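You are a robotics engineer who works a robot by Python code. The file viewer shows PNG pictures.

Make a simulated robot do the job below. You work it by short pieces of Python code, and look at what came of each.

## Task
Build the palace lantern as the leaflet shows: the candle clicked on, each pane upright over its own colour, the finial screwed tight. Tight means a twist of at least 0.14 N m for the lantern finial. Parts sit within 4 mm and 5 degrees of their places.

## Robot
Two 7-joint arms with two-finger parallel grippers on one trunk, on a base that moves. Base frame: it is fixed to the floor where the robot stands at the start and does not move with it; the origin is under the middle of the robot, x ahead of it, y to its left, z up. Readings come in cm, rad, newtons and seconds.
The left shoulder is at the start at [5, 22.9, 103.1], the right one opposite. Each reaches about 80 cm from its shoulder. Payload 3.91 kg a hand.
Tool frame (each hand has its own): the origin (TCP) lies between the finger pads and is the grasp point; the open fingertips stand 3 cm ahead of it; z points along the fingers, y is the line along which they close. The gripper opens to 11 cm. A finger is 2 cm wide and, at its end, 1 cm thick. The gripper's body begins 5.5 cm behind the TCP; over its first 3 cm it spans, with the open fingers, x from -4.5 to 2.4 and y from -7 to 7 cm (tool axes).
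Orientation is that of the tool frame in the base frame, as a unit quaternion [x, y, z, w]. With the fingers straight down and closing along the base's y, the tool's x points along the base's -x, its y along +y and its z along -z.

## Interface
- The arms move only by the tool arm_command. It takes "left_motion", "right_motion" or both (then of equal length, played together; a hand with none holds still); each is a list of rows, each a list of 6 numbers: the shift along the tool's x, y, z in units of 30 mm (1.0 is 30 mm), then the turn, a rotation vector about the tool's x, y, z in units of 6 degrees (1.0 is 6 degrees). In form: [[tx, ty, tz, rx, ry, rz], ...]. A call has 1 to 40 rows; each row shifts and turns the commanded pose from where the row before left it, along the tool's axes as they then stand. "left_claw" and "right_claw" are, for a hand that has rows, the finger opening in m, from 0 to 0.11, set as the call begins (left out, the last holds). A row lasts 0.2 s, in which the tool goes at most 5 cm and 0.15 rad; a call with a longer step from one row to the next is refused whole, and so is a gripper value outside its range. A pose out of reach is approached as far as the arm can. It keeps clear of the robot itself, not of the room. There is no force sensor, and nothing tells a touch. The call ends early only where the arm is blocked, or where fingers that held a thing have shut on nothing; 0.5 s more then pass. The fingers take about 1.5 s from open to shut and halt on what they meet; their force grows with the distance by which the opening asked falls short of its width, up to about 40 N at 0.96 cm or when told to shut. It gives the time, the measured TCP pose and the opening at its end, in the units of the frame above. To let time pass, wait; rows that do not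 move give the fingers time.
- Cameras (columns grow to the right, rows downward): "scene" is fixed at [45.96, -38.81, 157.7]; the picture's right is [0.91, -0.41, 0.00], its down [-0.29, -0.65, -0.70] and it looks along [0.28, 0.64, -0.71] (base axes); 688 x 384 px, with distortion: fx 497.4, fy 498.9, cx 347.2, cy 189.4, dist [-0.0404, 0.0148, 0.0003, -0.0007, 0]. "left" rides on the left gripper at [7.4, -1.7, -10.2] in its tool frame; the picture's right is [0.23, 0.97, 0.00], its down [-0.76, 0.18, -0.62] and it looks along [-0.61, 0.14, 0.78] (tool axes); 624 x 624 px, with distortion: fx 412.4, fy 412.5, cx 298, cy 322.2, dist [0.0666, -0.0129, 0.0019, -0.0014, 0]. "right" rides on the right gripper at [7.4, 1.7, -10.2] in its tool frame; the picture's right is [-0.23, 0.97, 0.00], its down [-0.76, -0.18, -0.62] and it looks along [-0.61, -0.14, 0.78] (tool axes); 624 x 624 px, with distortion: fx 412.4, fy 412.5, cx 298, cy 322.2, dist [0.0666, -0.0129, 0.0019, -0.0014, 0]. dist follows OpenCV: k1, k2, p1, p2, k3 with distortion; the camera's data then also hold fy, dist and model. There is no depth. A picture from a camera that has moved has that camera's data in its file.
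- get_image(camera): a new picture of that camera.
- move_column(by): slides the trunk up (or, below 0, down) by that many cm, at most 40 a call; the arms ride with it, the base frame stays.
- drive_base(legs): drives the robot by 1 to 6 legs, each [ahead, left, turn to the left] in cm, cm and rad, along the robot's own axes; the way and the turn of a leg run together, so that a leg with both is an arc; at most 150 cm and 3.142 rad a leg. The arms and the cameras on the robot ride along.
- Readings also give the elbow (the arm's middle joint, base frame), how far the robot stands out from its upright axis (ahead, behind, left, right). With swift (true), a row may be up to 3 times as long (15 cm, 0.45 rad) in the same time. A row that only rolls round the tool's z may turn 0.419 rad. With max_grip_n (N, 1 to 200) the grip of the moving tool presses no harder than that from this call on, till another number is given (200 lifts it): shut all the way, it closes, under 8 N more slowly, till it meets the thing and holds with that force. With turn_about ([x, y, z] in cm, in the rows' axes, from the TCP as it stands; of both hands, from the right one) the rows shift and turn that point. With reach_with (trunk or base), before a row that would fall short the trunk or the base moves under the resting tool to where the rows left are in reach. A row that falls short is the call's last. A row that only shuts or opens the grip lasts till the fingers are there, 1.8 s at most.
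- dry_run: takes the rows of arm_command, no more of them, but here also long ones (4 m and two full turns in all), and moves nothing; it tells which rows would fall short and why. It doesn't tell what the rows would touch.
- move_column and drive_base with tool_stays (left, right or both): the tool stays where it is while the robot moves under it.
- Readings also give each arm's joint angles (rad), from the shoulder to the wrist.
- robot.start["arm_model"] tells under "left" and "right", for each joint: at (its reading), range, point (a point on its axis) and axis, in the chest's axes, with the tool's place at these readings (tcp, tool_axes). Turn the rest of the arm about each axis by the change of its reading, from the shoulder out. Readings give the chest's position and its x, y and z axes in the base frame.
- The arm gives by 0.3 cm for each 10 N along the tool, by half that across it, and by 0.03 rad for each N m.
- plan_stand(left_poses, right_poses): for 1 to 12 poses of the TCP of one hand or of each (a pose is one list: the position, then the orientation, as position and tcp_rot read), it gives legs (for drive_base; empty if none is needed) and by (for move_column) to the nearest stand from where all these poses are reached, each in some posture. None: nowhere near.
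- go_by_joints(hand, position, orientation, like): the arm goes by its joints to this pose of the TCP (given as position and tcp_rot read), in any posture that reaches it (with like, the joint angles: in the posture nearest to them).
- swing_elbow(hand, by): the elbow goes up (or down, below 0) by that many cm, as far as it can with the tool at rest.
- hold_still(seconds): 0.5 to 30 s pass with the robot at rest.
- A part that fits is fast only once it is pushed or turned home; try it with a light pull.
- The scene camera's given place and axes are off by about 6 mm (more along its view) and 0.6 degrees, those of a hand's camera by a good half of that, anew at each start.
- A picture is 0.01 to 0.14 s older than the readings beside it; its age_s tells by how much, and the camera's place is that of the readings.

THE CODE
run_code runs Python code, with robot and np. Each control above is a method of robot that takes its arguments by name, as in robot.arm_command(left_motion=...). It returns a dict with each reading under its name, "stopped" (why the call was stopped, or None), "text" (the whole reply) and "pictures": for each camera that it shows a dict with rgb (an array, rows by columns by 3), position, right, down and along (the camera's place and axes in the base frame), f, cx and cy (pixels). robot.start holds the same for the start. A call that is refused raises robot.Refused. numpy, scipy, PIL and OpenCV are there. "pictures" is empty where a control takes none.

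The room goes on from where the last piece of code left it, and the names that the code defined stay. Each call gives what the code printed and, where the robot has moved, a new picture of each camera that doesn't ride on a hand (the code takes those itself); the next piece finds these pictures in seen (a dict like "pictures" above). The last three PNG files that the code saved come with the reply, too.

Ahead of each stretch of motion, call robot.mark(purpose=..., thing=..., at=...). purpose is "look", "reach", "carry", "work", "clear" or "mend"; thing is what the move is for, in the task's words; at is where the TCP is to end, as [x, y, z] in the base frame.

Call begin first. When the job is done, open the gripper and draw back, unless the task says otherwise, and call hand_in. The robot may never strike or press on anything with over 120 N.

Request:
begin()

```text
The code runs in /workdir/runs/start0.
time: 0.0
left_position: [36.48, 28.25, 104.59]
left_tcp_rot: [-0.001, 1.0, 0.0, 0.0]
left_gripper_width: 11.01
left_joint angles: [-0.269, 2.265, 0.632, 1.937, 2.286, -1.557, 0.681]
left_elbow: [12.17, 45.97, 123.1]
right_position: [41.27, -6.15, 101.57]
right_tcp_rot: [0.001, 1.0, 0.0, 0.0]
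right_gripper_width: 10.99
right_joint angles: [1.969, 0.428, -1.506, 1.686, -1.18, 1.751, -1.836]
right_elbow: [31.82, -34.11, 114.5]
trunk travel left (down, up): [-25.1, 25.2]
robot x, y, heading: [0.01, -0.05, -0.0]
stands out: [45.7, 29.5, 53.4, 39.8]
chest position: [0.03, -0.04, 103.06]
chest axes: [[1.0, 0.0, 0.0], [0.0, 1.0, 0.0], [0.0, 0.0, 1.0]]
at 0 s; pictures: scene
```

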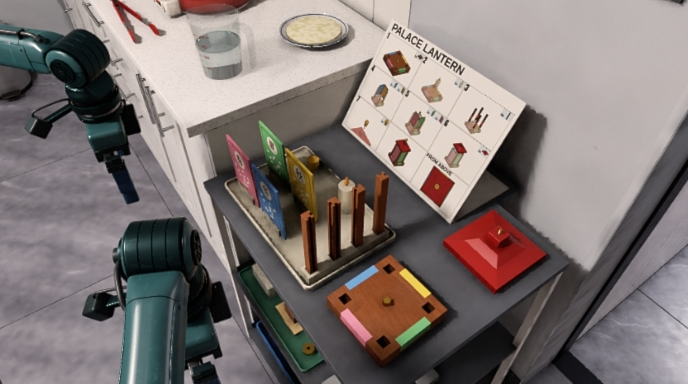

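```python
from PIL import Image
import cv2, json
print(robot.start.keys())
print(robot.start['arm_model'])
P={}
for c in ['scene','left','right']:
    r=robot.get_image(camera=c)
    p=r['pictures'][c]
    P[c]=p
    print({k:v for k,v in p.items() if k!='rgb'})
im=Image.fromarray(P['scene']['rgb'])
im.crop((200,0,600,384)).resize((1600,1536),Image.LANCZOS).save('s.png')
Image.fromarray(P['left']['rgb']).save('l.png')
Image.fromarray(P['right']['rgb']).save('r.png')
```

```text
dict_keys(['stopped', 'text', 'time', 'left_position', 'left_tcp_rot', 'left_gripper_width', 'left_joint angles', 'left_elbow', 'right_position', 'right_tcp_rot', 'right_gripper_width', 'right_joint angles', 'right_elbow', 'trunk travel left (down, up)', 'robot x, y, heading', 'stands out', 'chest position', 'chest axes', 'pictures', 'arm_model'])
{'left': {'at': [-0.26965, 2.26544, 0.63251, 1.93749, 2.28568, -1.55753, 0.6812], 'range': [[-1.15192, 2.96706], [-0.40143, 2.56563], [-2.56563, 2.56563], [0.03491, 2.51327], [-2.86234, 2.86234], [-2.00713, 2.00713], [-3.00197, 3.00197]], 'point': [[5.0, 16.46, 0.0], [5.0, 22.9, 0.0], [6.59, 30.05, 5.74], [12.08, 45.96, 19.57], [20.51, 41.09, 20.76], [36.37, 28.26, 20.49], [36.37, 28.26, 14.99]], 'axis': [[0.0, -1.0, 0.0], [0.9639, 0.0, -0.2663], [-0.1705, -0.7683, -0.617], [0.4048, 0.5163, -0.7547], [-0.7775, 0.6287, 0.013], [-0.6287, -0.7776, -0.0005], [-0.0006, -0.0002, 1.0]], 'slides': [False, False, False, False, False, False, False], 'tcp': [36.38, 28.27, 1.49], 'tool_axes': [[-1.0, -0.0012, -0.0006], [-0.0012, 1.0, 0.0002], [0.0006, 0.0002, -1.0]]}, 'right': {'at': [1.96891, 0.4283, -1.50587, 1.68546, -1.17949, 1.75039, -1.83626], 'range': [[-1.15192, 2.96706], [-0.40143, 2.56563], [-2.56563, 2.56563], [0.03491, 2.51327], [-2.86234, 2.86234], [-2.00713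, 2.00713], [-3.00197, 3.00197]], 'point': [[5.0, -16.46, 0.0], [5.0, -22.9, 0.0], [12.8, -26.76, 3.28], [31.71, -33.96, 11.37], [35.94, -25.46, 13.84], [41.21, -6.1, 17.48], [41.21, -6.1, 11.98]], 'axis': [[0.0, -1.0, 0.0], [0.3877, 0.0, -0.9218], [0.8385, -0.4153, 0.3527], [-0.4117, -0.059, 0.9094], [0.2585, 0.9493, 0.1786], [-0.9648, 0.2628, -0.0003], [0.0003, 0.0, -1.0]], 'slides': [False, False, False, False, False, False, False], 'tcp': [41.22, -6.1, -1.52], 'tool_axes': [[-1.0, 0.0005, -0.0003], [0.0005, 1.0, 0.0], [0.0003, 0.0, -1.0]]}}
{'position': array([ 45.96, -38.81, 157.7 ]), 'right': array([ 0.9141, -0.4054,  0.    ]), 'down': array([-0.2894, -0.6526, -0.7002]), 'along': array([ 0.2839,  0.6401, -0.7139]), 'f': 497.4, 'cx': 347.2, 'cy': 189.4, 'fy': 498.9, 'dist': array([-0.0404,  0.0148,  0.0003, -0.0007,  0.    ]), 'model': 'radial', 'age_s': 0.068}
{'position': array([ 29.06,  26.52, 114.71]), 'right': array([-2.289e-01,  9.735e-01,  1.000e-04]), 'down': array([0.761 , 0.1789, 0.6236]), 'along': array([ 0.607 ,  0.1428, -0.7818]), 'f': 412.4, 'cx': 298.0, 'cy': 322.2, 'fy': 412.5, 'dist': array([ 0.0666, -0.0129,  0.0019, -0.0014,  0.    ]), 'model': 'radial', 'age_s': 0.022}
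{'position': array([ 33.78,  -4.18, 111.78]), 'right': array([0.2265, 0.974 , 0.0013]), 'down': array([ 0.762 , -0.178 ,  0.6226]), 'along': array([ 0.6067, -0.14  , -0.7826]), 'f': 412.4, 'cx': 298.0, 'cy': 322.2, 'fy': 412.5, 'dist': array([ 0.0666, -0.0129,  0.0019, -0.0014,  0.    ]), 'model': 'radial', 'age_s': 0.044}
at 0 s; pictures: s.png, l.png, r.png
```

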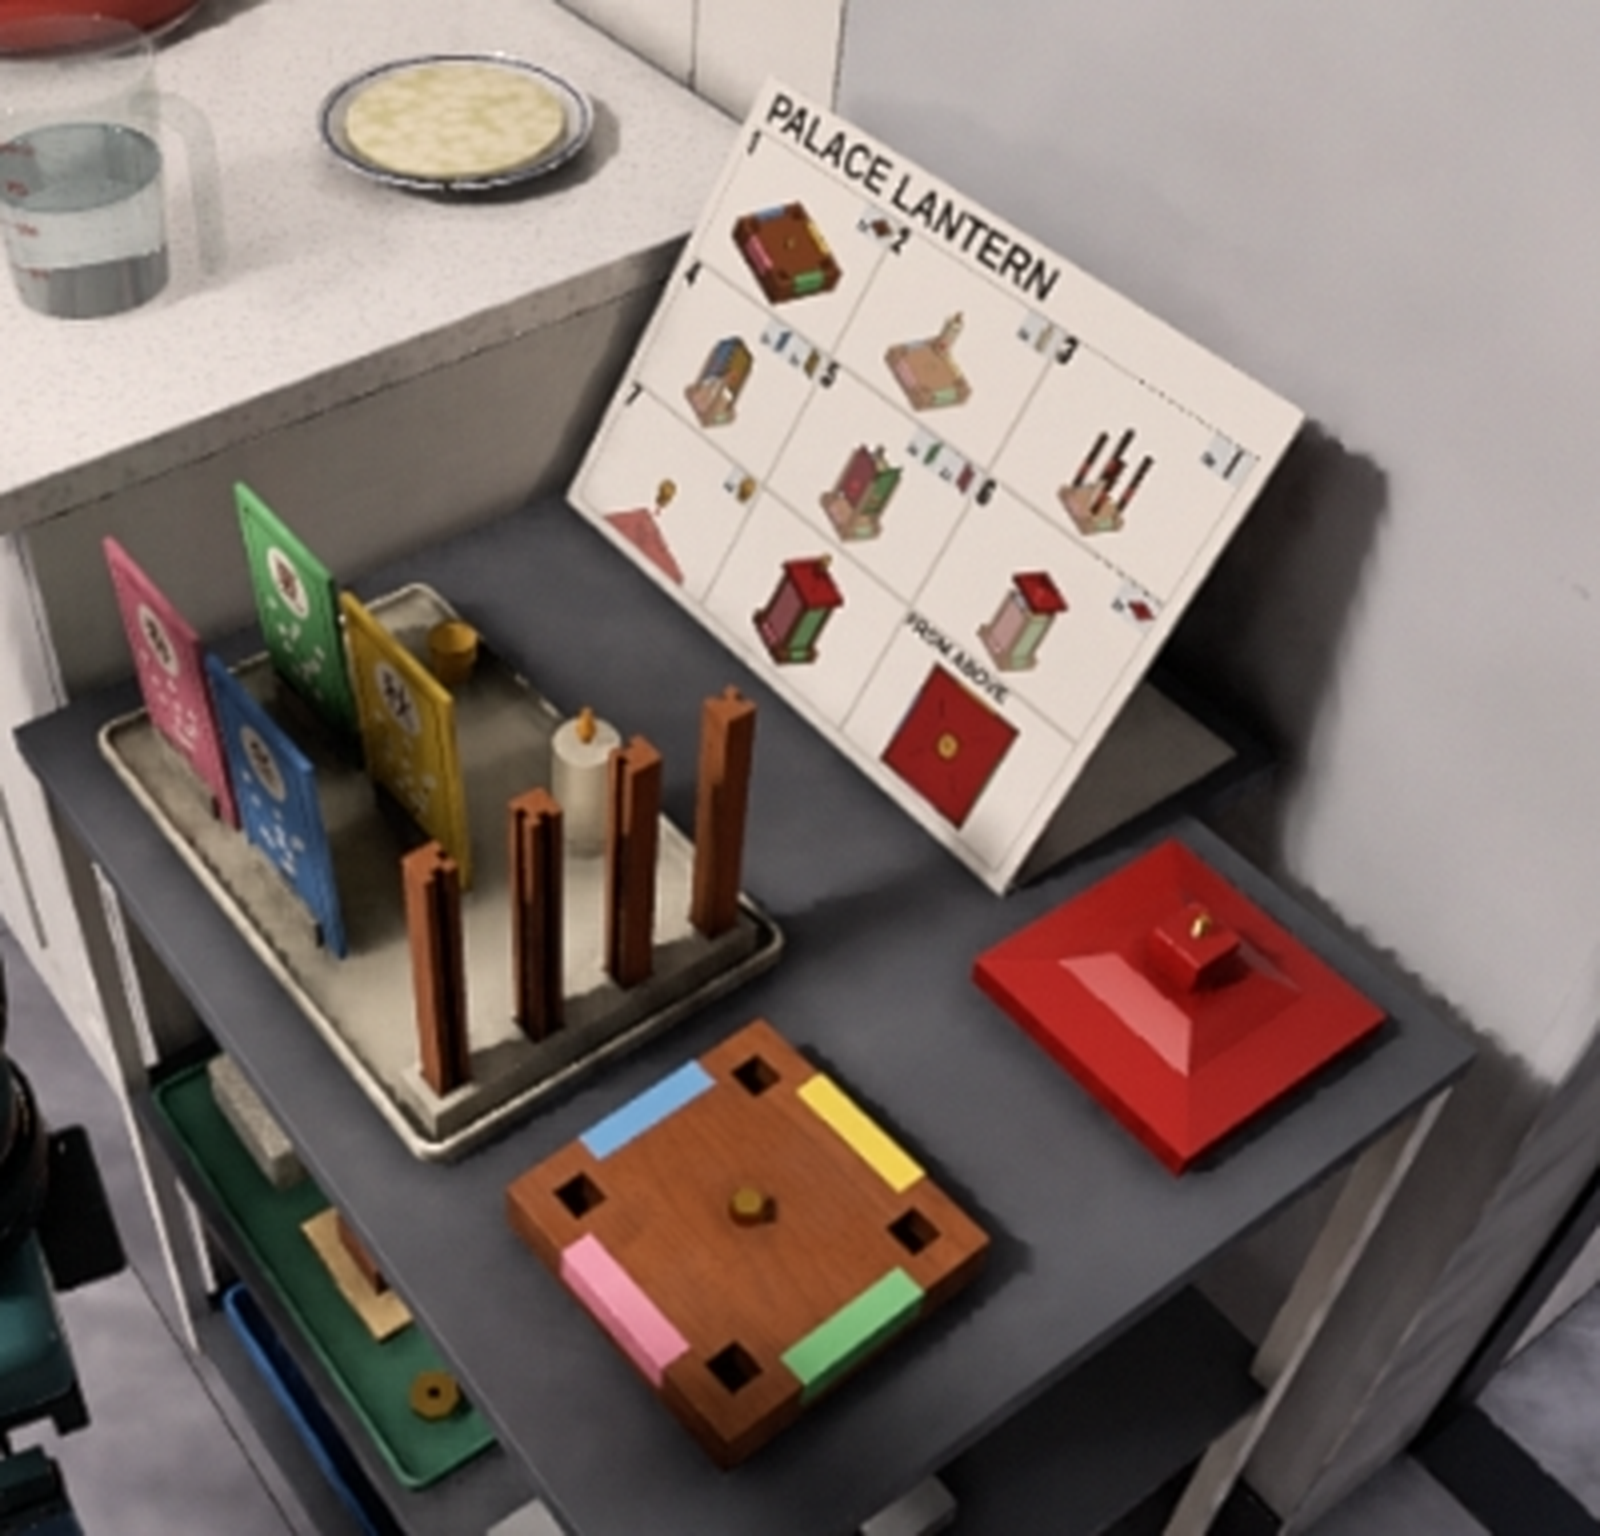

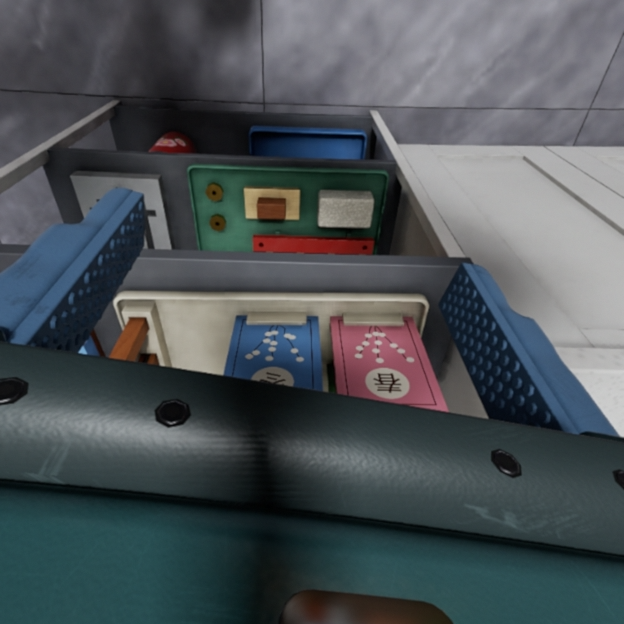

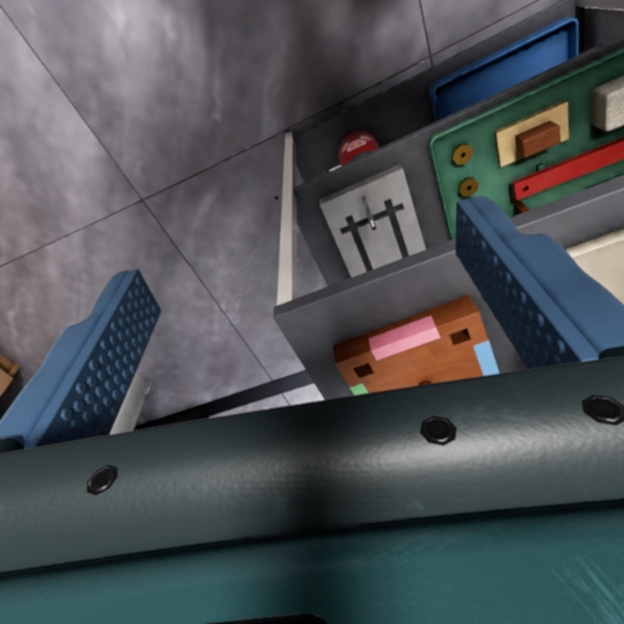

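```python
from scipy.spatial.transform import Rotation as Rot
from scipy.optimize import least_squares
np.set_printoptions(precision=3,suppress=True,linewidth=160)
def K(p): return np.array([[p['f'],0,p['cx']],[0,p.get('fy',p['f']),p['cy']],[0,0,1.]])
def Rc(p):
    M=np.array([p['right'],p['down'],p['along']]); u,s,vt=np.linalg.svd(M); return u@vt
def proj(p,X):
    X=np.atleast_2d(np.array(X,float)); c=(X-p['position'])@Rc(p).T
    uv,_=cv2.projectPoints(c.reshape(-1,1,3),np.zeros(3),np.zeros(3),K(p),np.array(p['dist'],float))
    return uv.reshape(-1,2)
def ray(p,uv):
    uv=np.array(uv,float).reshape(-1,1,2)
    n=cv2.undistortPoints(uv,K(p),np.array(p['dist'],float)).reshape(-1,2)
    d=np.c_[n,np.ones(len(n))]@Rc(p)
    return d/np.linalg.norm(d,axis=1)[:,None]
def onz(p,uv,z):
    d=ray(p,uv); t=(z-p['position'][2])/d[:,2]
    return p['position']+d*t[:,None]
def tri(obs):
    A=np.zeros((3,3));b=np.zeros(3)
    for p,uv in obs:
        d=ray(p,uv)[0];M=np.eye(3)-np.outer(d,d);A+=M;b+=M@p['position']
    X=np.linalg.solve(A,b)
    return X,[ (proj(p,X)[0]-uv).round(1) for p,uv in obs]
def grab(c,n=6):
    ims=[]
    for i in range(n):
        r=robot.get_image(camera=c);p=r['pictures'][c];ims.append(p['rgb'].astype(float))
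    p=dict(p);p['rgb']=np.mean(ims,0).round().astype(np.uint8);p['rd']={k:v for k,v in r.items() if k not in('pictures',)}
    return p
def crop(p,box,s,name,pts=None,grid=True,gam=1.0,lines=None):
    from PIL import ImageDraw
    a=p['rgb'] if isinstance(p,dict) else p
    if gam!=1: a=(255*(a/255.)**gam).astype(np.uint8)
    x0,y0,x1,y1=[int(v) for v in box]
    im=Image.fromarray(a).crop((x0,y0,x1,y1)).resize((int((x1-x0)*s),int((y1-y0)*s)),Image.BICUBIC)
    d=ImageDraw.Draw(im)
    T=lambda u,v:((u-x0+.5)*s,(v-y0+.5)*s)
    if grid:
        st=10 if s>=5 else (20 if s>=3 else 50)
        for u in range((x0//st+1)*st,x1,st):
            X=T(u,0)[0];d.line([(X,0),(X,8)],fill=(255,255,0));d.text((X+2,8),str(u),fill=(255,255,0))
        for v in range((y0//st+1)*st,y1,st):
            Y=T(0,v)[1];d.line([(0,Y),(8,Y)],fill=(255,255,0));d.text((10,Y-5),str(v),fill=(255,255,0))
    if pts is not None:
        for u,v in pts:
            X,Y=T(u,v);d.ellipse([X-2,Y-2,X+2,Y+2],outline=(0,255,255))
    if lines is not None:
        for L in lines: d.line([T(*q) for q in L],fill=(0,255,255))
    im.save(name)
S0=grab('scene',16);L0=grab('left');R0=grab('right')
print(S0['rd'])
src=np.float32([[200+772/4,78/4],[200+1306/4,415/4],[200+1003/4,895/4],[200+566/4,497/4]])-.5
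H=cv2.getPerspectiveTransform(src,np.float32([[0,0],[1500,0],[1500,1150],[0,1150]]))
Image.fromarray(cv2.warpPerspective(S0['rgb'],H,(1500,1150),flags=cv2.INTER_CUBIC)).save('leaf.png')
crop(S0,(215,110,405,300),8,'a.png')
crop(S0,(315,195,555,375),6,'b.png')
```

```text
{'stopped': None, 'text': 'taken', 'taken': ''}
at 0 s; pictures: leaf.png, a.png, b.png
```

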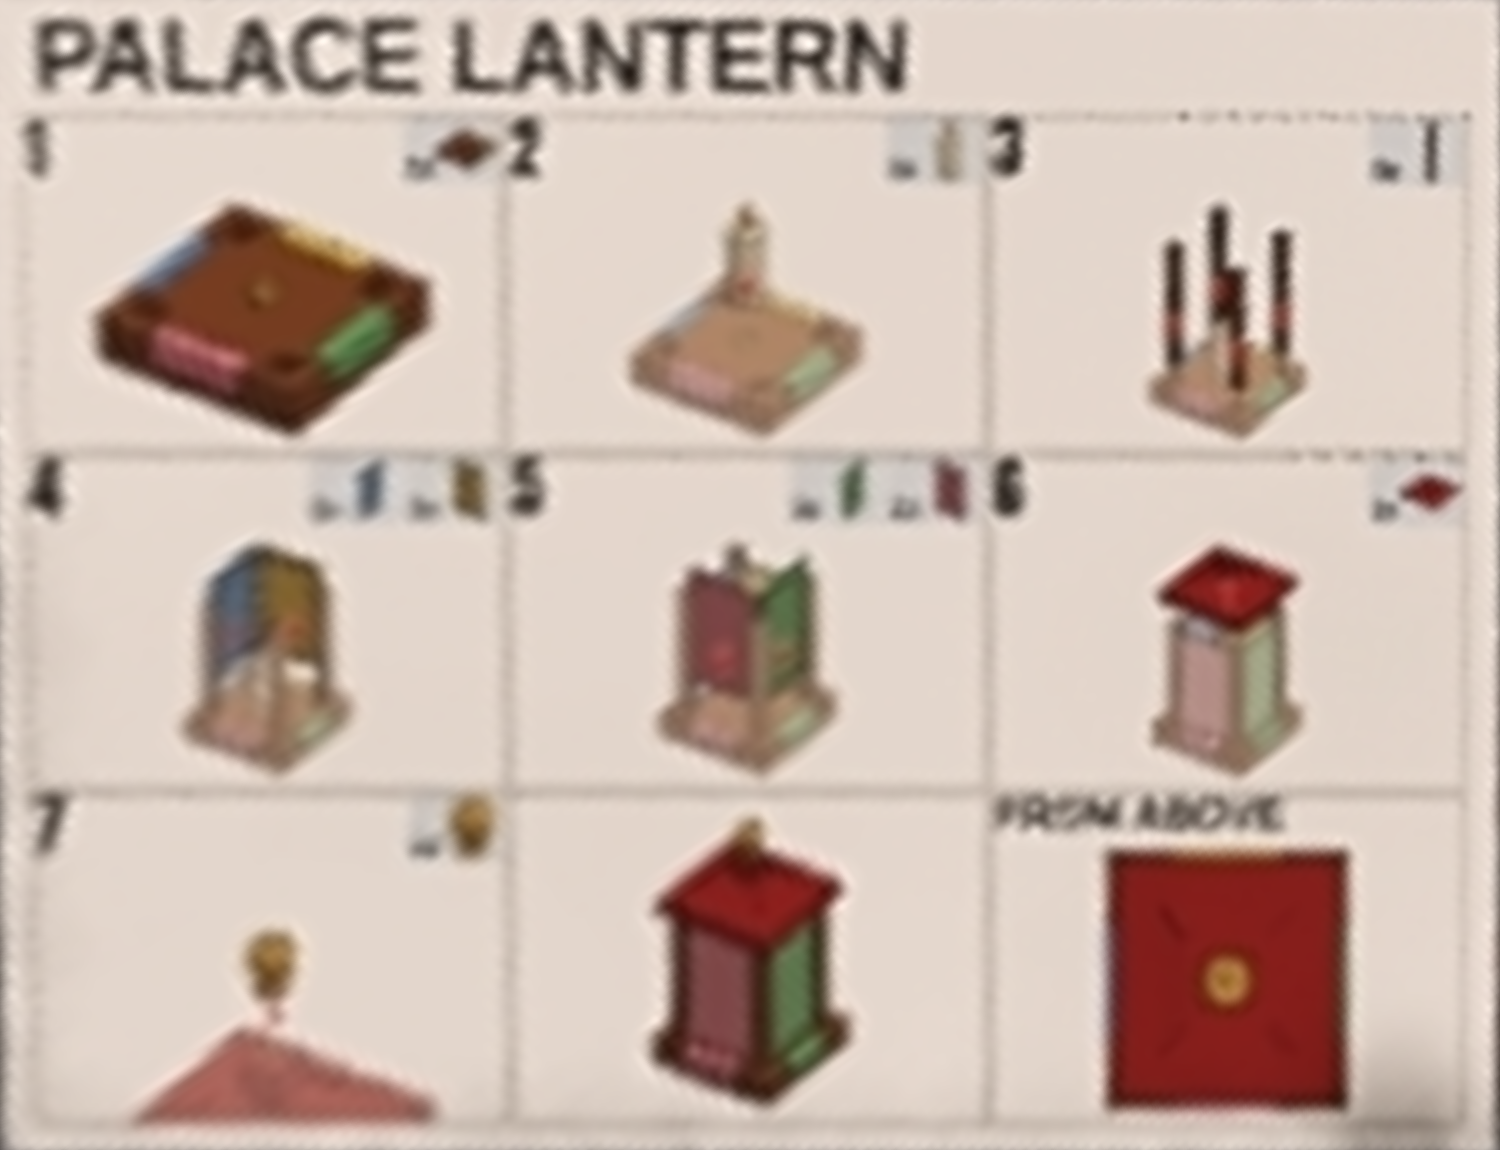

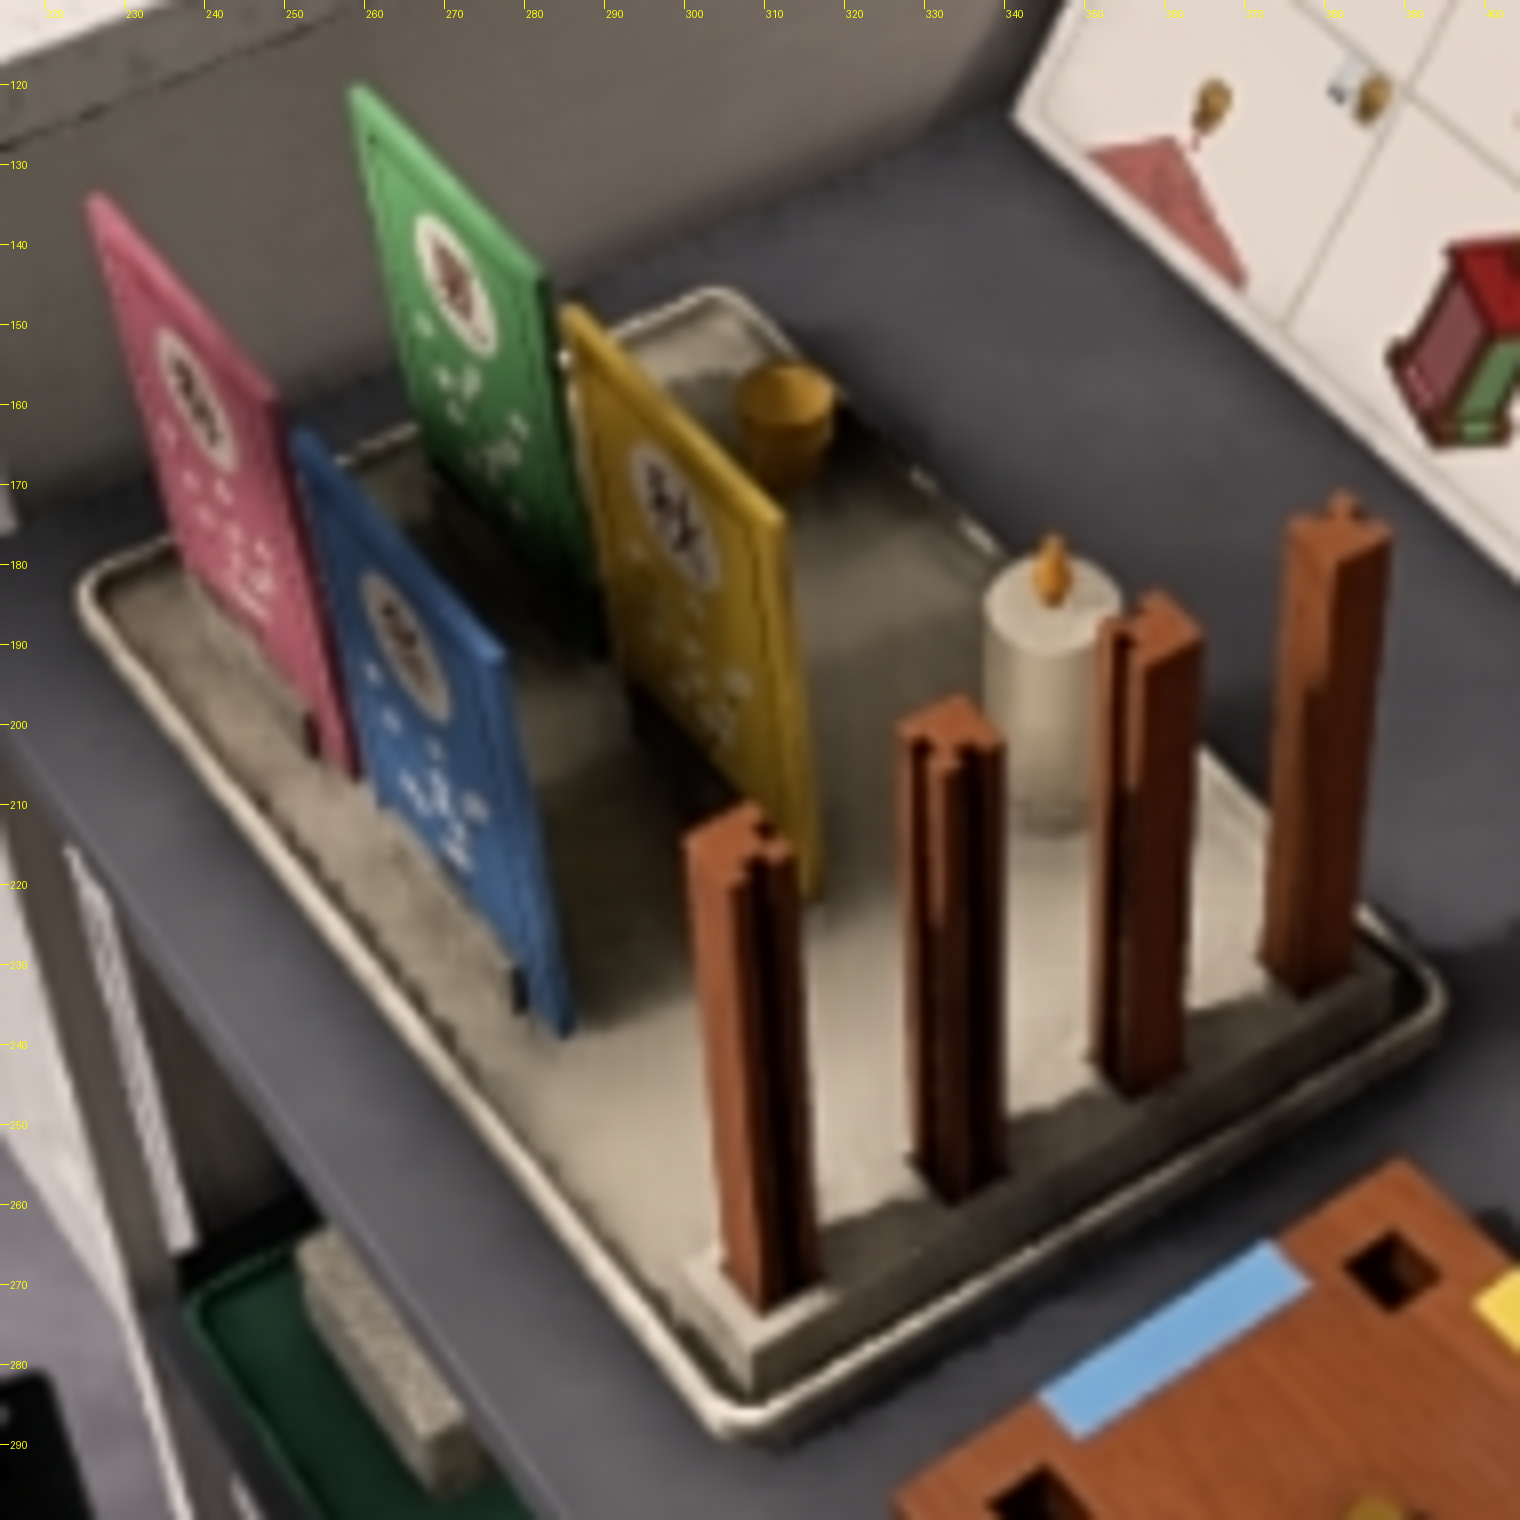

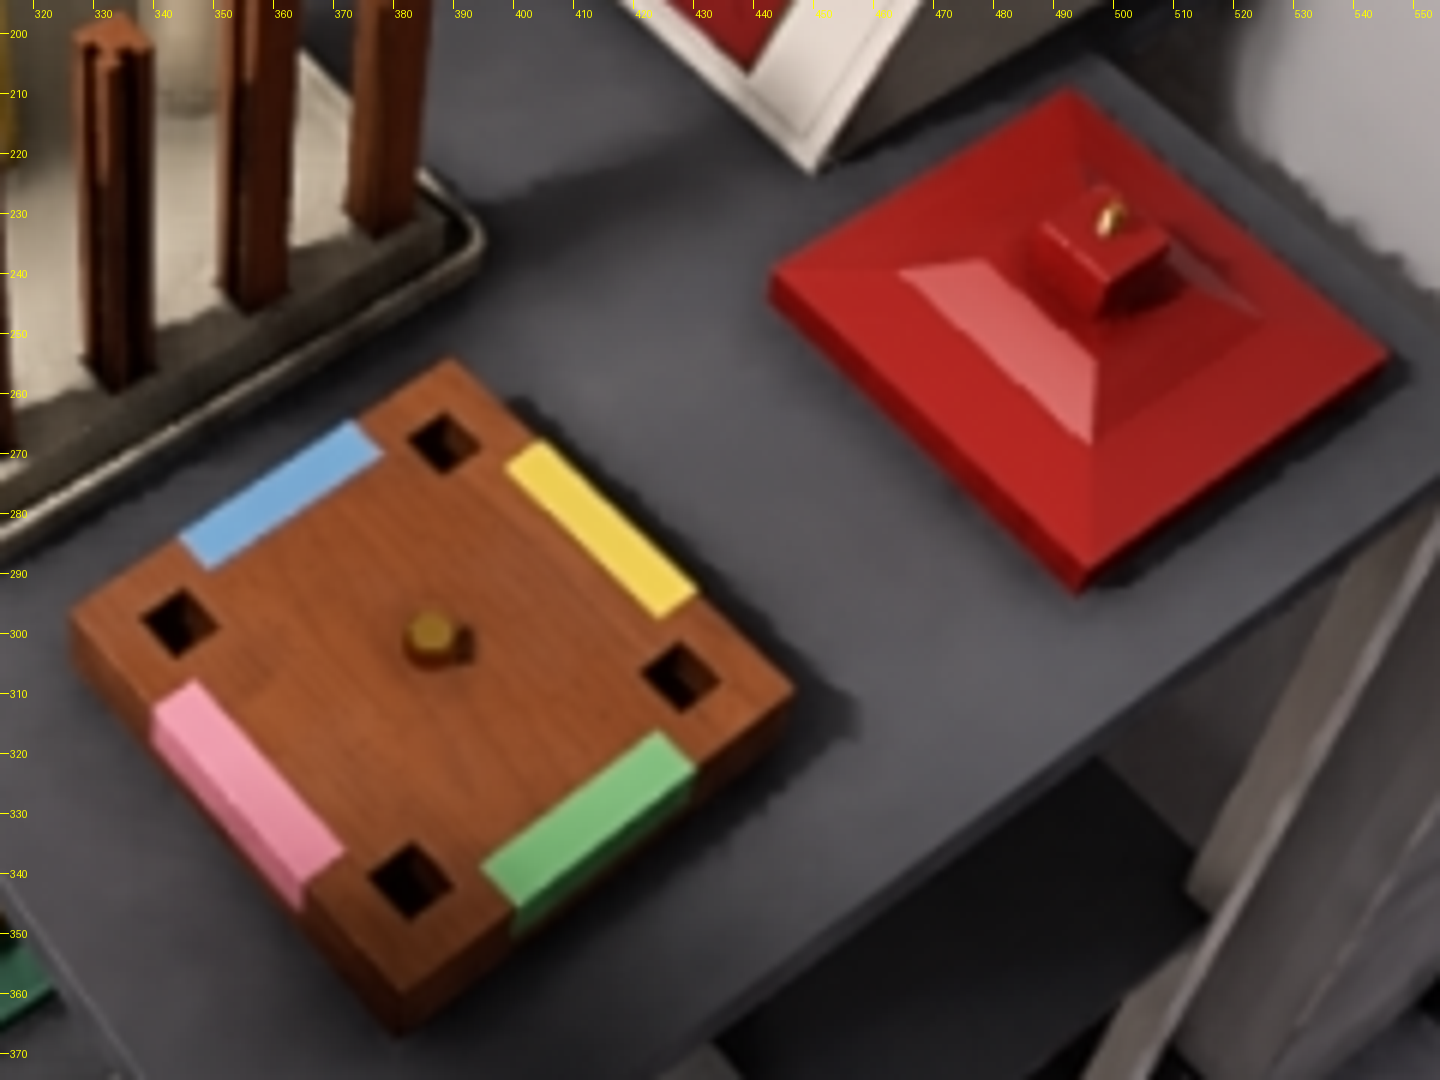

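```python
crop(R0,(260,270,520,410),6,'a.png')
crop(L0,(80,240,480,420),4,'b.png')
crop(S0,(295,160,400,240),14,'c.png',gam=0.7)
```

```text
at 0 s; pictures: a.png, b.png, c.png
```

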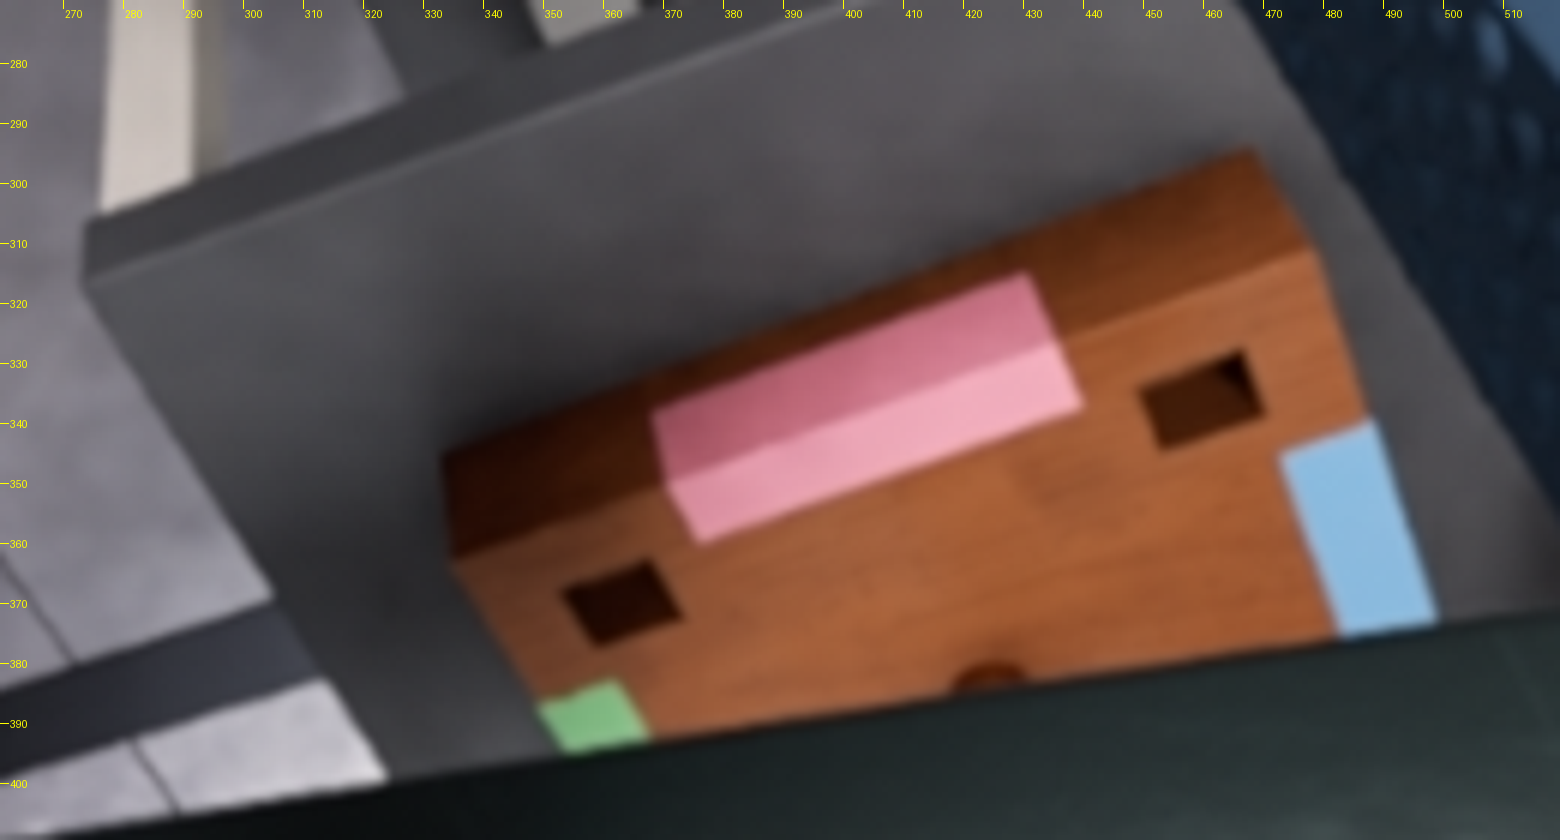

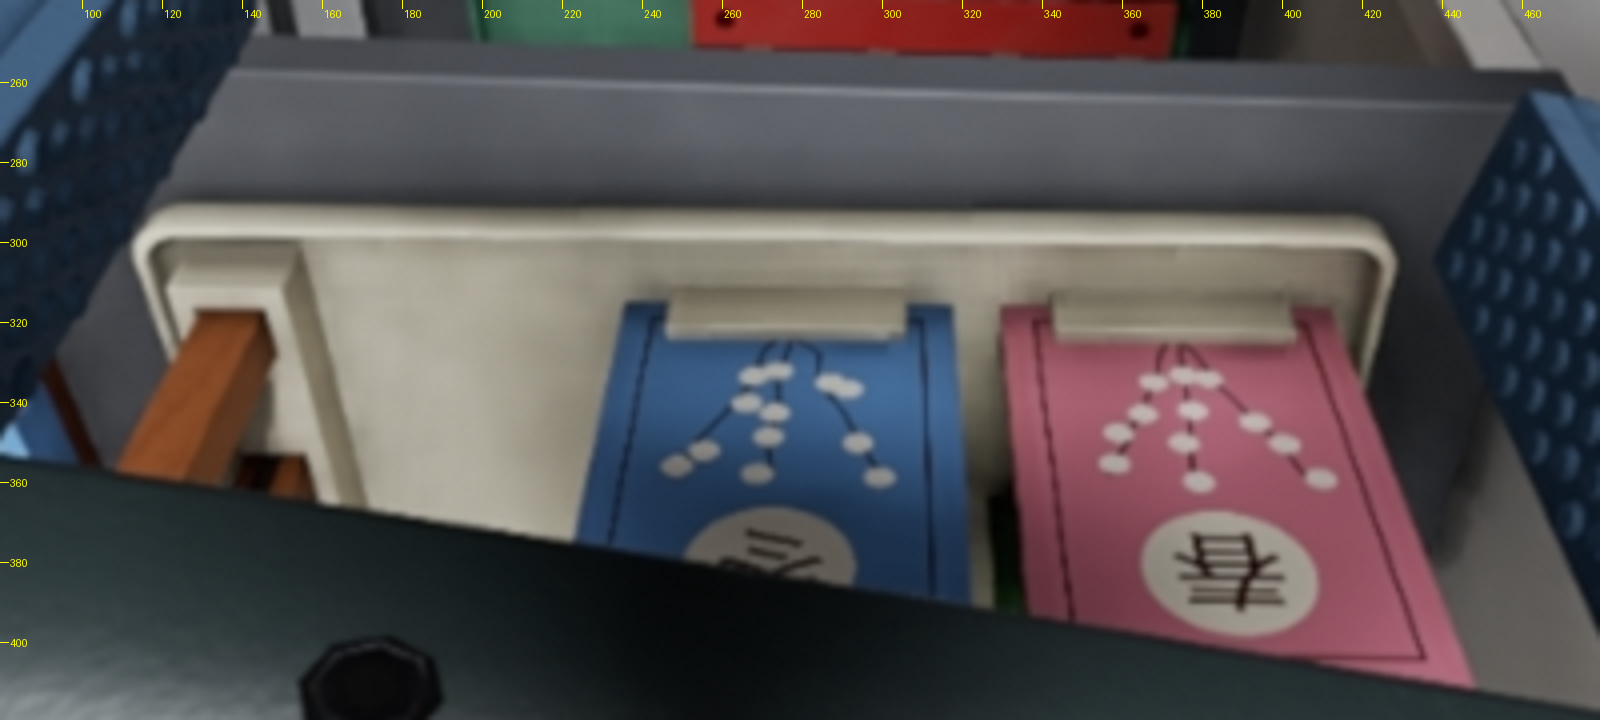

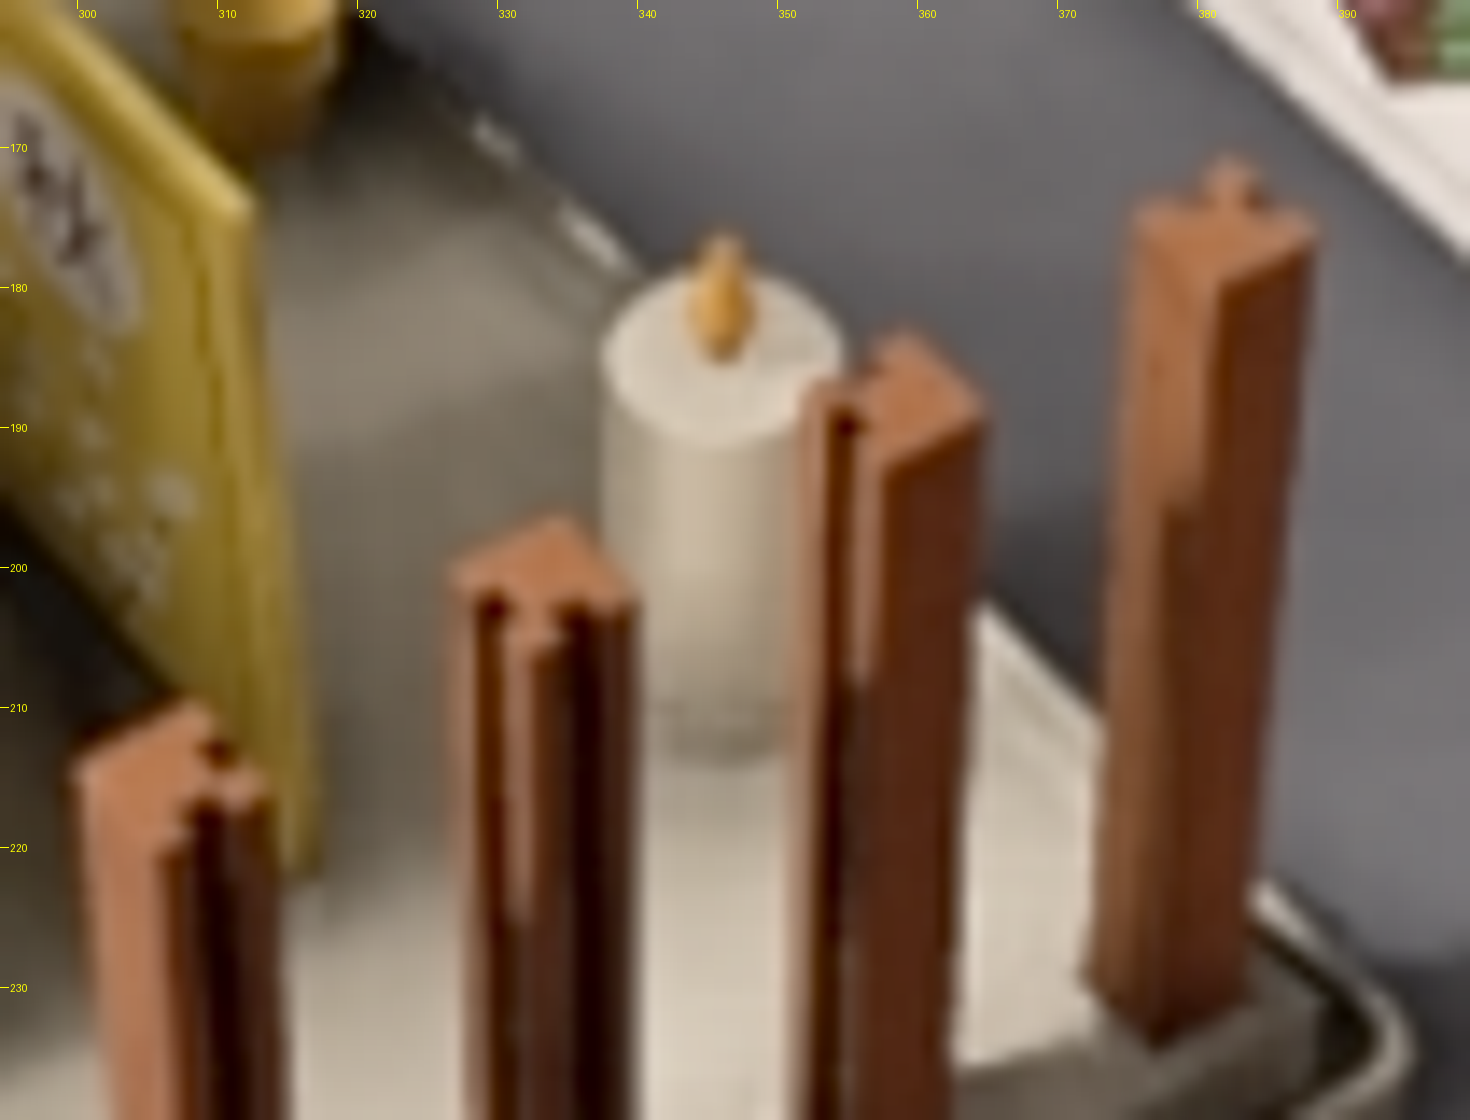

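```python
def cu(box,s): return lambda x,y:np.array([box[0]+x/s-.5,box[1]+y/s-.5])
sb=cu((315,195),6); ra=cu((260,270),6); lb=cu((80,240),4); sa=cu((215,110),8); sc=cu((295,160),14)
pairs={'pink in L':(sb(194,679),ra(1084,406)),'pink in R':(sb(345,850),ra(700,545)),'pink out L':(sb(152,707),ra(1056,341)),'pink out R':(sb(301,882),ra(668,484)),
'corner NL':(sb(69,613),ra(1315,250)),'corner NR':(sb(402,994),ra(452,560)),'blue in':(sb(211,571),ra(1279,456)),'blue out':(sb(179,538),ra(1374,419)),'green in':(sb(481,867),ra(616,679)),'green out':(sb(518,906),ra(538,707)),'NRbottom':(sb(400,1040),ra(441,455))}
for k,(a,b) in pairs.items(): print(k,*tri([(S0,a),(R0,b)]))
for k,(a,b) in {'blue bottom R':(sa(562,1038),lb(626,302)),'pink bot R':(sa(352,782),lb(1001,308)),'rack top corner':(sa(752,1345),lb(168,288)),'post1 base':(sa(762,1312),lb(198,312)),'pink circle':(sa(197,400),lb(1230,573))}.items(): print(k,*tri([(S0,a),(L0,b)]))
```

```text
pink in L [65.015  4.306 78.765] [array([0. , 2.2]), array([3.5, 1.7])]
pink in R [66.634 -2.647 79.013] [array([-0.2,  2.1]), array([2.9, 1.7])]
pink out L [63.461  3.911 78.751] [array([-0.1,  2.5]), array([3.9, 1.9])]
pink out R [65.052 -3.024 78.976] [array([-0.2,  2.3]), array([3. , 1.8])]
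corner NL [62.532  8.117 78.537] [array([0.1, 1.9]), array([3.5, 1.4])]
corner NR [66.187 -7.142 78.845] [array([-0.4,  2.4]), array([2.9, 1.9])]
blue in [67.106  7.662 78.603] [array([0.2, 2. ]), array([3.5, 1.5])]
blue out [66.753  9.307 78.399] [array([0.2, 1.9]), array([3.5, 1.4])]
green in [70.01  -4.623 78.829] [array([-0.2,  2.1]), array([2.7, 1.6])]
green out [70.355 -6.185 78.942] [array([-0.2,  2.3]), array([2.8, 1.8])]
NRbottom [66.277 -7.146 75.85 ] [array([-0.4,  2.4]), array([2.8, 1.9])]
blue bottom R [60.369 26.375 75.653] [array([-0.7,  1.4]), array([1. , 2.6])]
pink bot R [58.001 37.379 75.634] [array([-0.5,  1.3]), array([1. , 2.4])]
rack top corner [61.094 13.986 77.765] [array([-0.8,  1.5]), array([1.1, 2.7])]
post1 base [61.681 14.77  77.822] [array([-0.7,  1.3]), array([0.9, 2.3])]
pink circle [56.68  42.217 86.473] [array([-0.2,  1.2]), array([1.3, 2.2])]
at 0 s; pictures: none, as the robot has not moved
```

```python
zt=75.6;zb=78.7
c=onz(S0,[sb(69,613),sb(402,994),sb(796,686),sb(451,356)],zb);print(c,c.mean(0),np.linalg.norm(c-np.roll(c,1,0),axis=1))
h=onz(S0,[sb(179,624),sb(411,882),sb(681,677),sb(444,443)],zb);print(h,np.linalg.norm(h-np.roll(h,1,0),axis=1))
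e=(c[2]-c[1]+c[3]-c[0]);e2=(c[0]-c[1]+c[3]-c[2]);print(np.degrees(np.arctan2(e[1],e[0])),np.degrees(np.arctan2(e2[1],e2[0]))-90)
O=c.mean(0)*[1,1,0];th=np.radians(13.5);Rz=Rot.from_euler('z',th).as_matrix()
uv=lambda X:(np.atleast_2d(X)-O)@Rz
print('cart NR',uv(onz(R0,[(273,317)],zt)),'NL',uv(onz(S0,[(204,183)],zt)),'FR',uv(onz(S0,[(569,263)],zt)), uv(onz(L0,[lb(240,70),lb(1500,106)],zt)))
def vert(p,bot,top,z0):
    B=onz(p,[bot],z0)[0];d=ray(p,top)[0];t=((B-p['position'])[:2]@d[:2])/(d[:2]@d[:2]);T=p['position']+t*d;return uv(B)[0],uv(T)[0]
print('post1',vert(S0,sa(762,1312),sc(160,852),77.8))
print('post4',vert(S0,sa(1302,998),sc(1222,290),77.8))
print('tops',uv(onz(S0,[sc(175,778),sc(545,585),sc(895,398),sc(1225,222)],92.3)))
print('blue',vert(S0,sa(564,1038),sa(500,658),75.8))
print('pink',vert(S0,sa(354,782),sa(272,398),75.8))
print('yellow',vert(S0,sa(815,900),sa(776,520),75.8))
print('panetops',uv(onz(S0,[sa(95,198),sa(272,398),sa(300,432),sa(500,658),sa(357,88),sa(542,277),sa(570,308),sa(776,520)],90.4)))
print('candle',vert(S0,sc(722,690),sc(722,355),75.8))
print('finial',vert(S0,sa(787,468),sa(785,395),75.8))
r=onz(S0,[sb(769,270),sb(1083,570),sb(1392,353),sb(1070,85)],77);print('roof',uv(r),uv(r).mean(0))
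print('leaflet',uv(onz(S0,[(341.3,124),(450,223.5)],zt)))
print('counter corner',[uv(onz(S0,[(186,127)],z)) for z in (85,90,95)])
print('counter floor',uv(onz(L0,[(400,145),(620,146)],0)),uv(onz(L0,[(400,145),(620,146)],10)))
print('cart foot',uv(onz(L0,[(117,101),(373,111)],0)))
print('robot',uv([0,0,0]))
```

```text
[[62.639  8.409 78.7  ]
 [66.464 -6.737 78.7  ]
 [81.678 -2.861 78.7  ]
 [77.839 12.363 78.7  ]] [72.155  2.793 78.7  ] [15.706 15.622 15.699 15.701]
[[65.566  6.686 78.7  ]
 [68.212 -3.821 78.7  ]
 [78.665 -1.173 78.7  ]
 [76.04   9.366 78.7  ]] [10.812 10.834 10.784 10.861]
14.437935345496461 14.162006822455623
cart NR [[-15.084 -12.813  75.6  ]] NL [[-11.679  51.717  75.6  ]] FR [[ 36.913 -14.436  75.6  ]] [[-14.158  16.141  75.6  ]
 [-12.907  50.022  75.6  ]]
post1 (array([-7.103, 14.273, 77.8  ]), array([-6.939, 14.177, 93.391]))
post4 (array([ 9.501, 13.836, 77.8  ]), array([ 9.618, 13.727, 93.437]))
tops [[-5.625 15.898 92.3  ]
 [ 0.01  15.742 92.3  ]
 [ 5.672 15.65  92.3  ]
 [11.289 15.553 92.3  ]]
blue (array([-5.647, 25.783, 75.8  ]), array([-5.858, 25.886, 90.133]))
pink (array([-5.417, 37.033, 75.8  ]), array([-5.647, 37.128, 90.22 ]))
yellow (array([ 2.324, 25.683, 75.8  ]), array([ 2.046, 25.855, 90.059]))
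panetops [[-5.549 46.779 90.4  ]
 [-5.726 36.937 90.4  ]
 [-5.796 35.4   90.4  ]
 [-5.974 25.648 90.4  ]
 [ 2.407 46.634 90.4  ]
 [ 2.186 36.764 90.4  ]
 [ 2.104 35.28  90.4  ]
 [ 1.858 25.552 90.4  ]]
candle (array([ 9.774, 24.837, 75.8  ]), array([ 9.783, 24.83 , 83.3  ]))
finial (array([11.436, 40.201, 75.8  ]), array([11.508, 40.155, 78.739]))
roof [[ 19.821   4.985  77.   ]
 [ 19.112  -9.781  77.   ]
 [ 34.069 -10.492  77.   ]
 [ 34.749   4.382  77.   ]] [26.938 -2.726 77.   ]
leaflet [[27.241 49.832 75.6  ]
 [25.195  7.844 75.6  ]]
counter corner [array([[-9.453, 61.496, 85.   ]]), array([[-11.222,  54.905,  90.   ]]), array([[-12.992,  48.313,  95.   ]])]
counter floor [[ -4.267  59.793   0.   ]
 [ -2.753 116.106  -0.   ]] [[ -7.065  57.469  10.   ]
 [ -5.684 108.873  10.   ]]
cart foot [[-14.346 -11.148   0.   ]
 [-12.314  51.805   0.   ]]
robot [[-70.814  14.128   0.   ]]
at 0 s; pictures: none, as the robot has not moved
```

```python
W=lambda u,v,z:O+Rz@np.array([u,v,z],float)
Rdown=Rot.from_quat([0,1,0,0])
def ori(yaw,tilt=0,side=0):
    # yaw deg about z; tilt>0 points the fingers away along the heading
    return Rot.from_euler('z',yaw,degrees=True)*Rot.from_euler('y',-tilt,degrees=True)*Rot.from_euler('x',side,degrees=True)*Rdown
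def pose(X,R): return [float(v) for v in X]+[float(v) for v in R.as_quat()]
LP=[pose(W(9.8,24.8,84),ori(12)),pose(W(11.5,40,81),ori(12)),pose(W(5.4,-5.4,92),ori(12)),pose(W(5.4,-5.4,108),ori(12)),pose(W(2,42,90),ori(102)),pose(W(-5,30,90),ori(102))]
for name,lp,rp in [('L',LP,None),('roof0',None,[pose(W(27,-2.7,84),ori(11))]),('roof45',None,[pose(W(27,-2.7,84),ori(11,45))]),('both',LP,[pose(W(27,-2.7,84),ori(11,45))]),('far',[pose(W(20,35,95),ori(12))],None),('far2',[pose(W(15,35,95),ori(12))],[pose(W(15,-10,95),ori(12))])]:
    kw={}
    if lp:kw['left_poses']=lp
    if rp:kw['right_poses']=rp
    try:
        r=robot.plan_stand(**kw);print(name,r['text'])
    except Exception as e: print(name,e)
```

```text
L legs: [[22.5, -7.5, 0.0], [0.0, 0.0, -0.524]]
by: 0.0
roof0 legs: [[22.5, 7.5, 0.0], [0.0, 0.0, 1.047]]
by: 0.0
roof45 legs: [[22.5, 15.0, 0.0], [0.0, 0.0, 0.524]]
by: 0.0
both legs: None
by: None
far legs: [[22.5, 15.0, 0.0], [0.0, 0.0, -0.524]]
by: 0.0
far2 legs: [[22.5, 15.0, 0.0], [0.0, 0.0, 0.262]]
by: 10.0
at 0 s; pictures: scene
```

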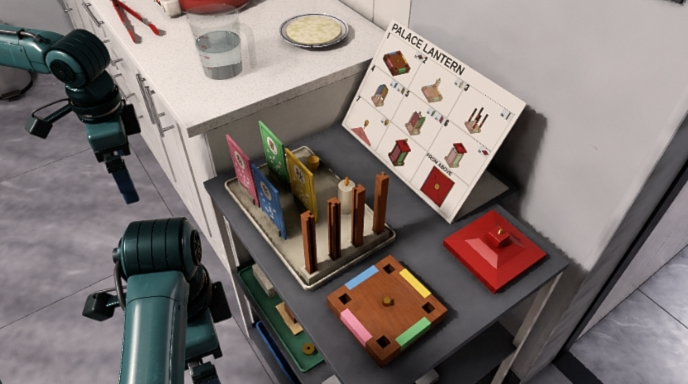

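```python
AM=robot.start['arm_model']
def fk(hand,q,full=False):
    m=AM[hand];R=np.eye(3);t=np.zeros(3);pts=[];axs=[]
    for i in range(7):
        p=np.array(m['point'][i]);a=np.array(m['axis'][i]);a/=np.linalg.norm(a)
        pts.append(R@p+t);axs.append(R@a)
        Ri=cv2.Rodrigues(a*(q[i]-m['at'][i]))[0]
        t=t+R@(p-Ri@p);R=R@Ri
    X=R@np.array(m['tcp'])+t;T=R@np.array(m['tool_axes']).T
    return (X,T,np.array(pts),np.array(axs)) if full else (X,T)
def ik(hand,X,R,q0,w=0.02):
    rg=np.array(AM[hand]['range']);q0=np.clip(q0,rg[:,0]+.06,rg[:,1]-.06)
    def f(q):
        x,T=fk(hand,q);return np.r_[x-X,30*cv2.Rodrigues(R.T@T)[0].ravel(),w*(q-q0)]
    s=least_squares(f,q0,bounds=(rg[:,0]+.05,rg[:,1]-.05));return s.x,np.linalg.norm(s.fun[:6])
e0=W(-15.08,-12.8,0)[:2];e1=W(-12.9,50,0)[:2];nn=np.array([(e1-e0)[1],-(e1-e0)[0]]);nn/=np.linalg.norm(nn)
print(e0,e1,np.degrees(np.arctan2(nn[1],nn[0])))
import time
for u,v in [(17,12),(19,12),(21,12),(24,12),(19,0),(22,0)]:
    t=time.time();r=robot.plan_stand(left_poses=[pose(W(u,v+23,90),ori(12))],right_poses=[pose(W(u,v-23,90),ori(12))])
    L=r['legs'];print(u,v,L,r['by'],None if not L else (e0-L[0][:2])@nn,time.time()-t)
```

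```text
[ 60.48  -13.173] [47.939 48.4  ] 11.511868396202726
17 12 None None None 0.6350464820861816
19 12 None None None 0.6455514430999756
21 12 None None None 0.7138948440551758
24 12 None None None 0.6602094173431396
19 0 [[82.5, -45.0, 0.0], [0.0, 0.0, 0.524]] 0.0 -15.225494523390946 0.7562642097473145
22 0 [[82.5, -45.0, 0.0], [0.0, 0.0, 0.524]] 0.0 -15.225494523390946 0.7578299045562744
at 0 s; pictures: scene
```

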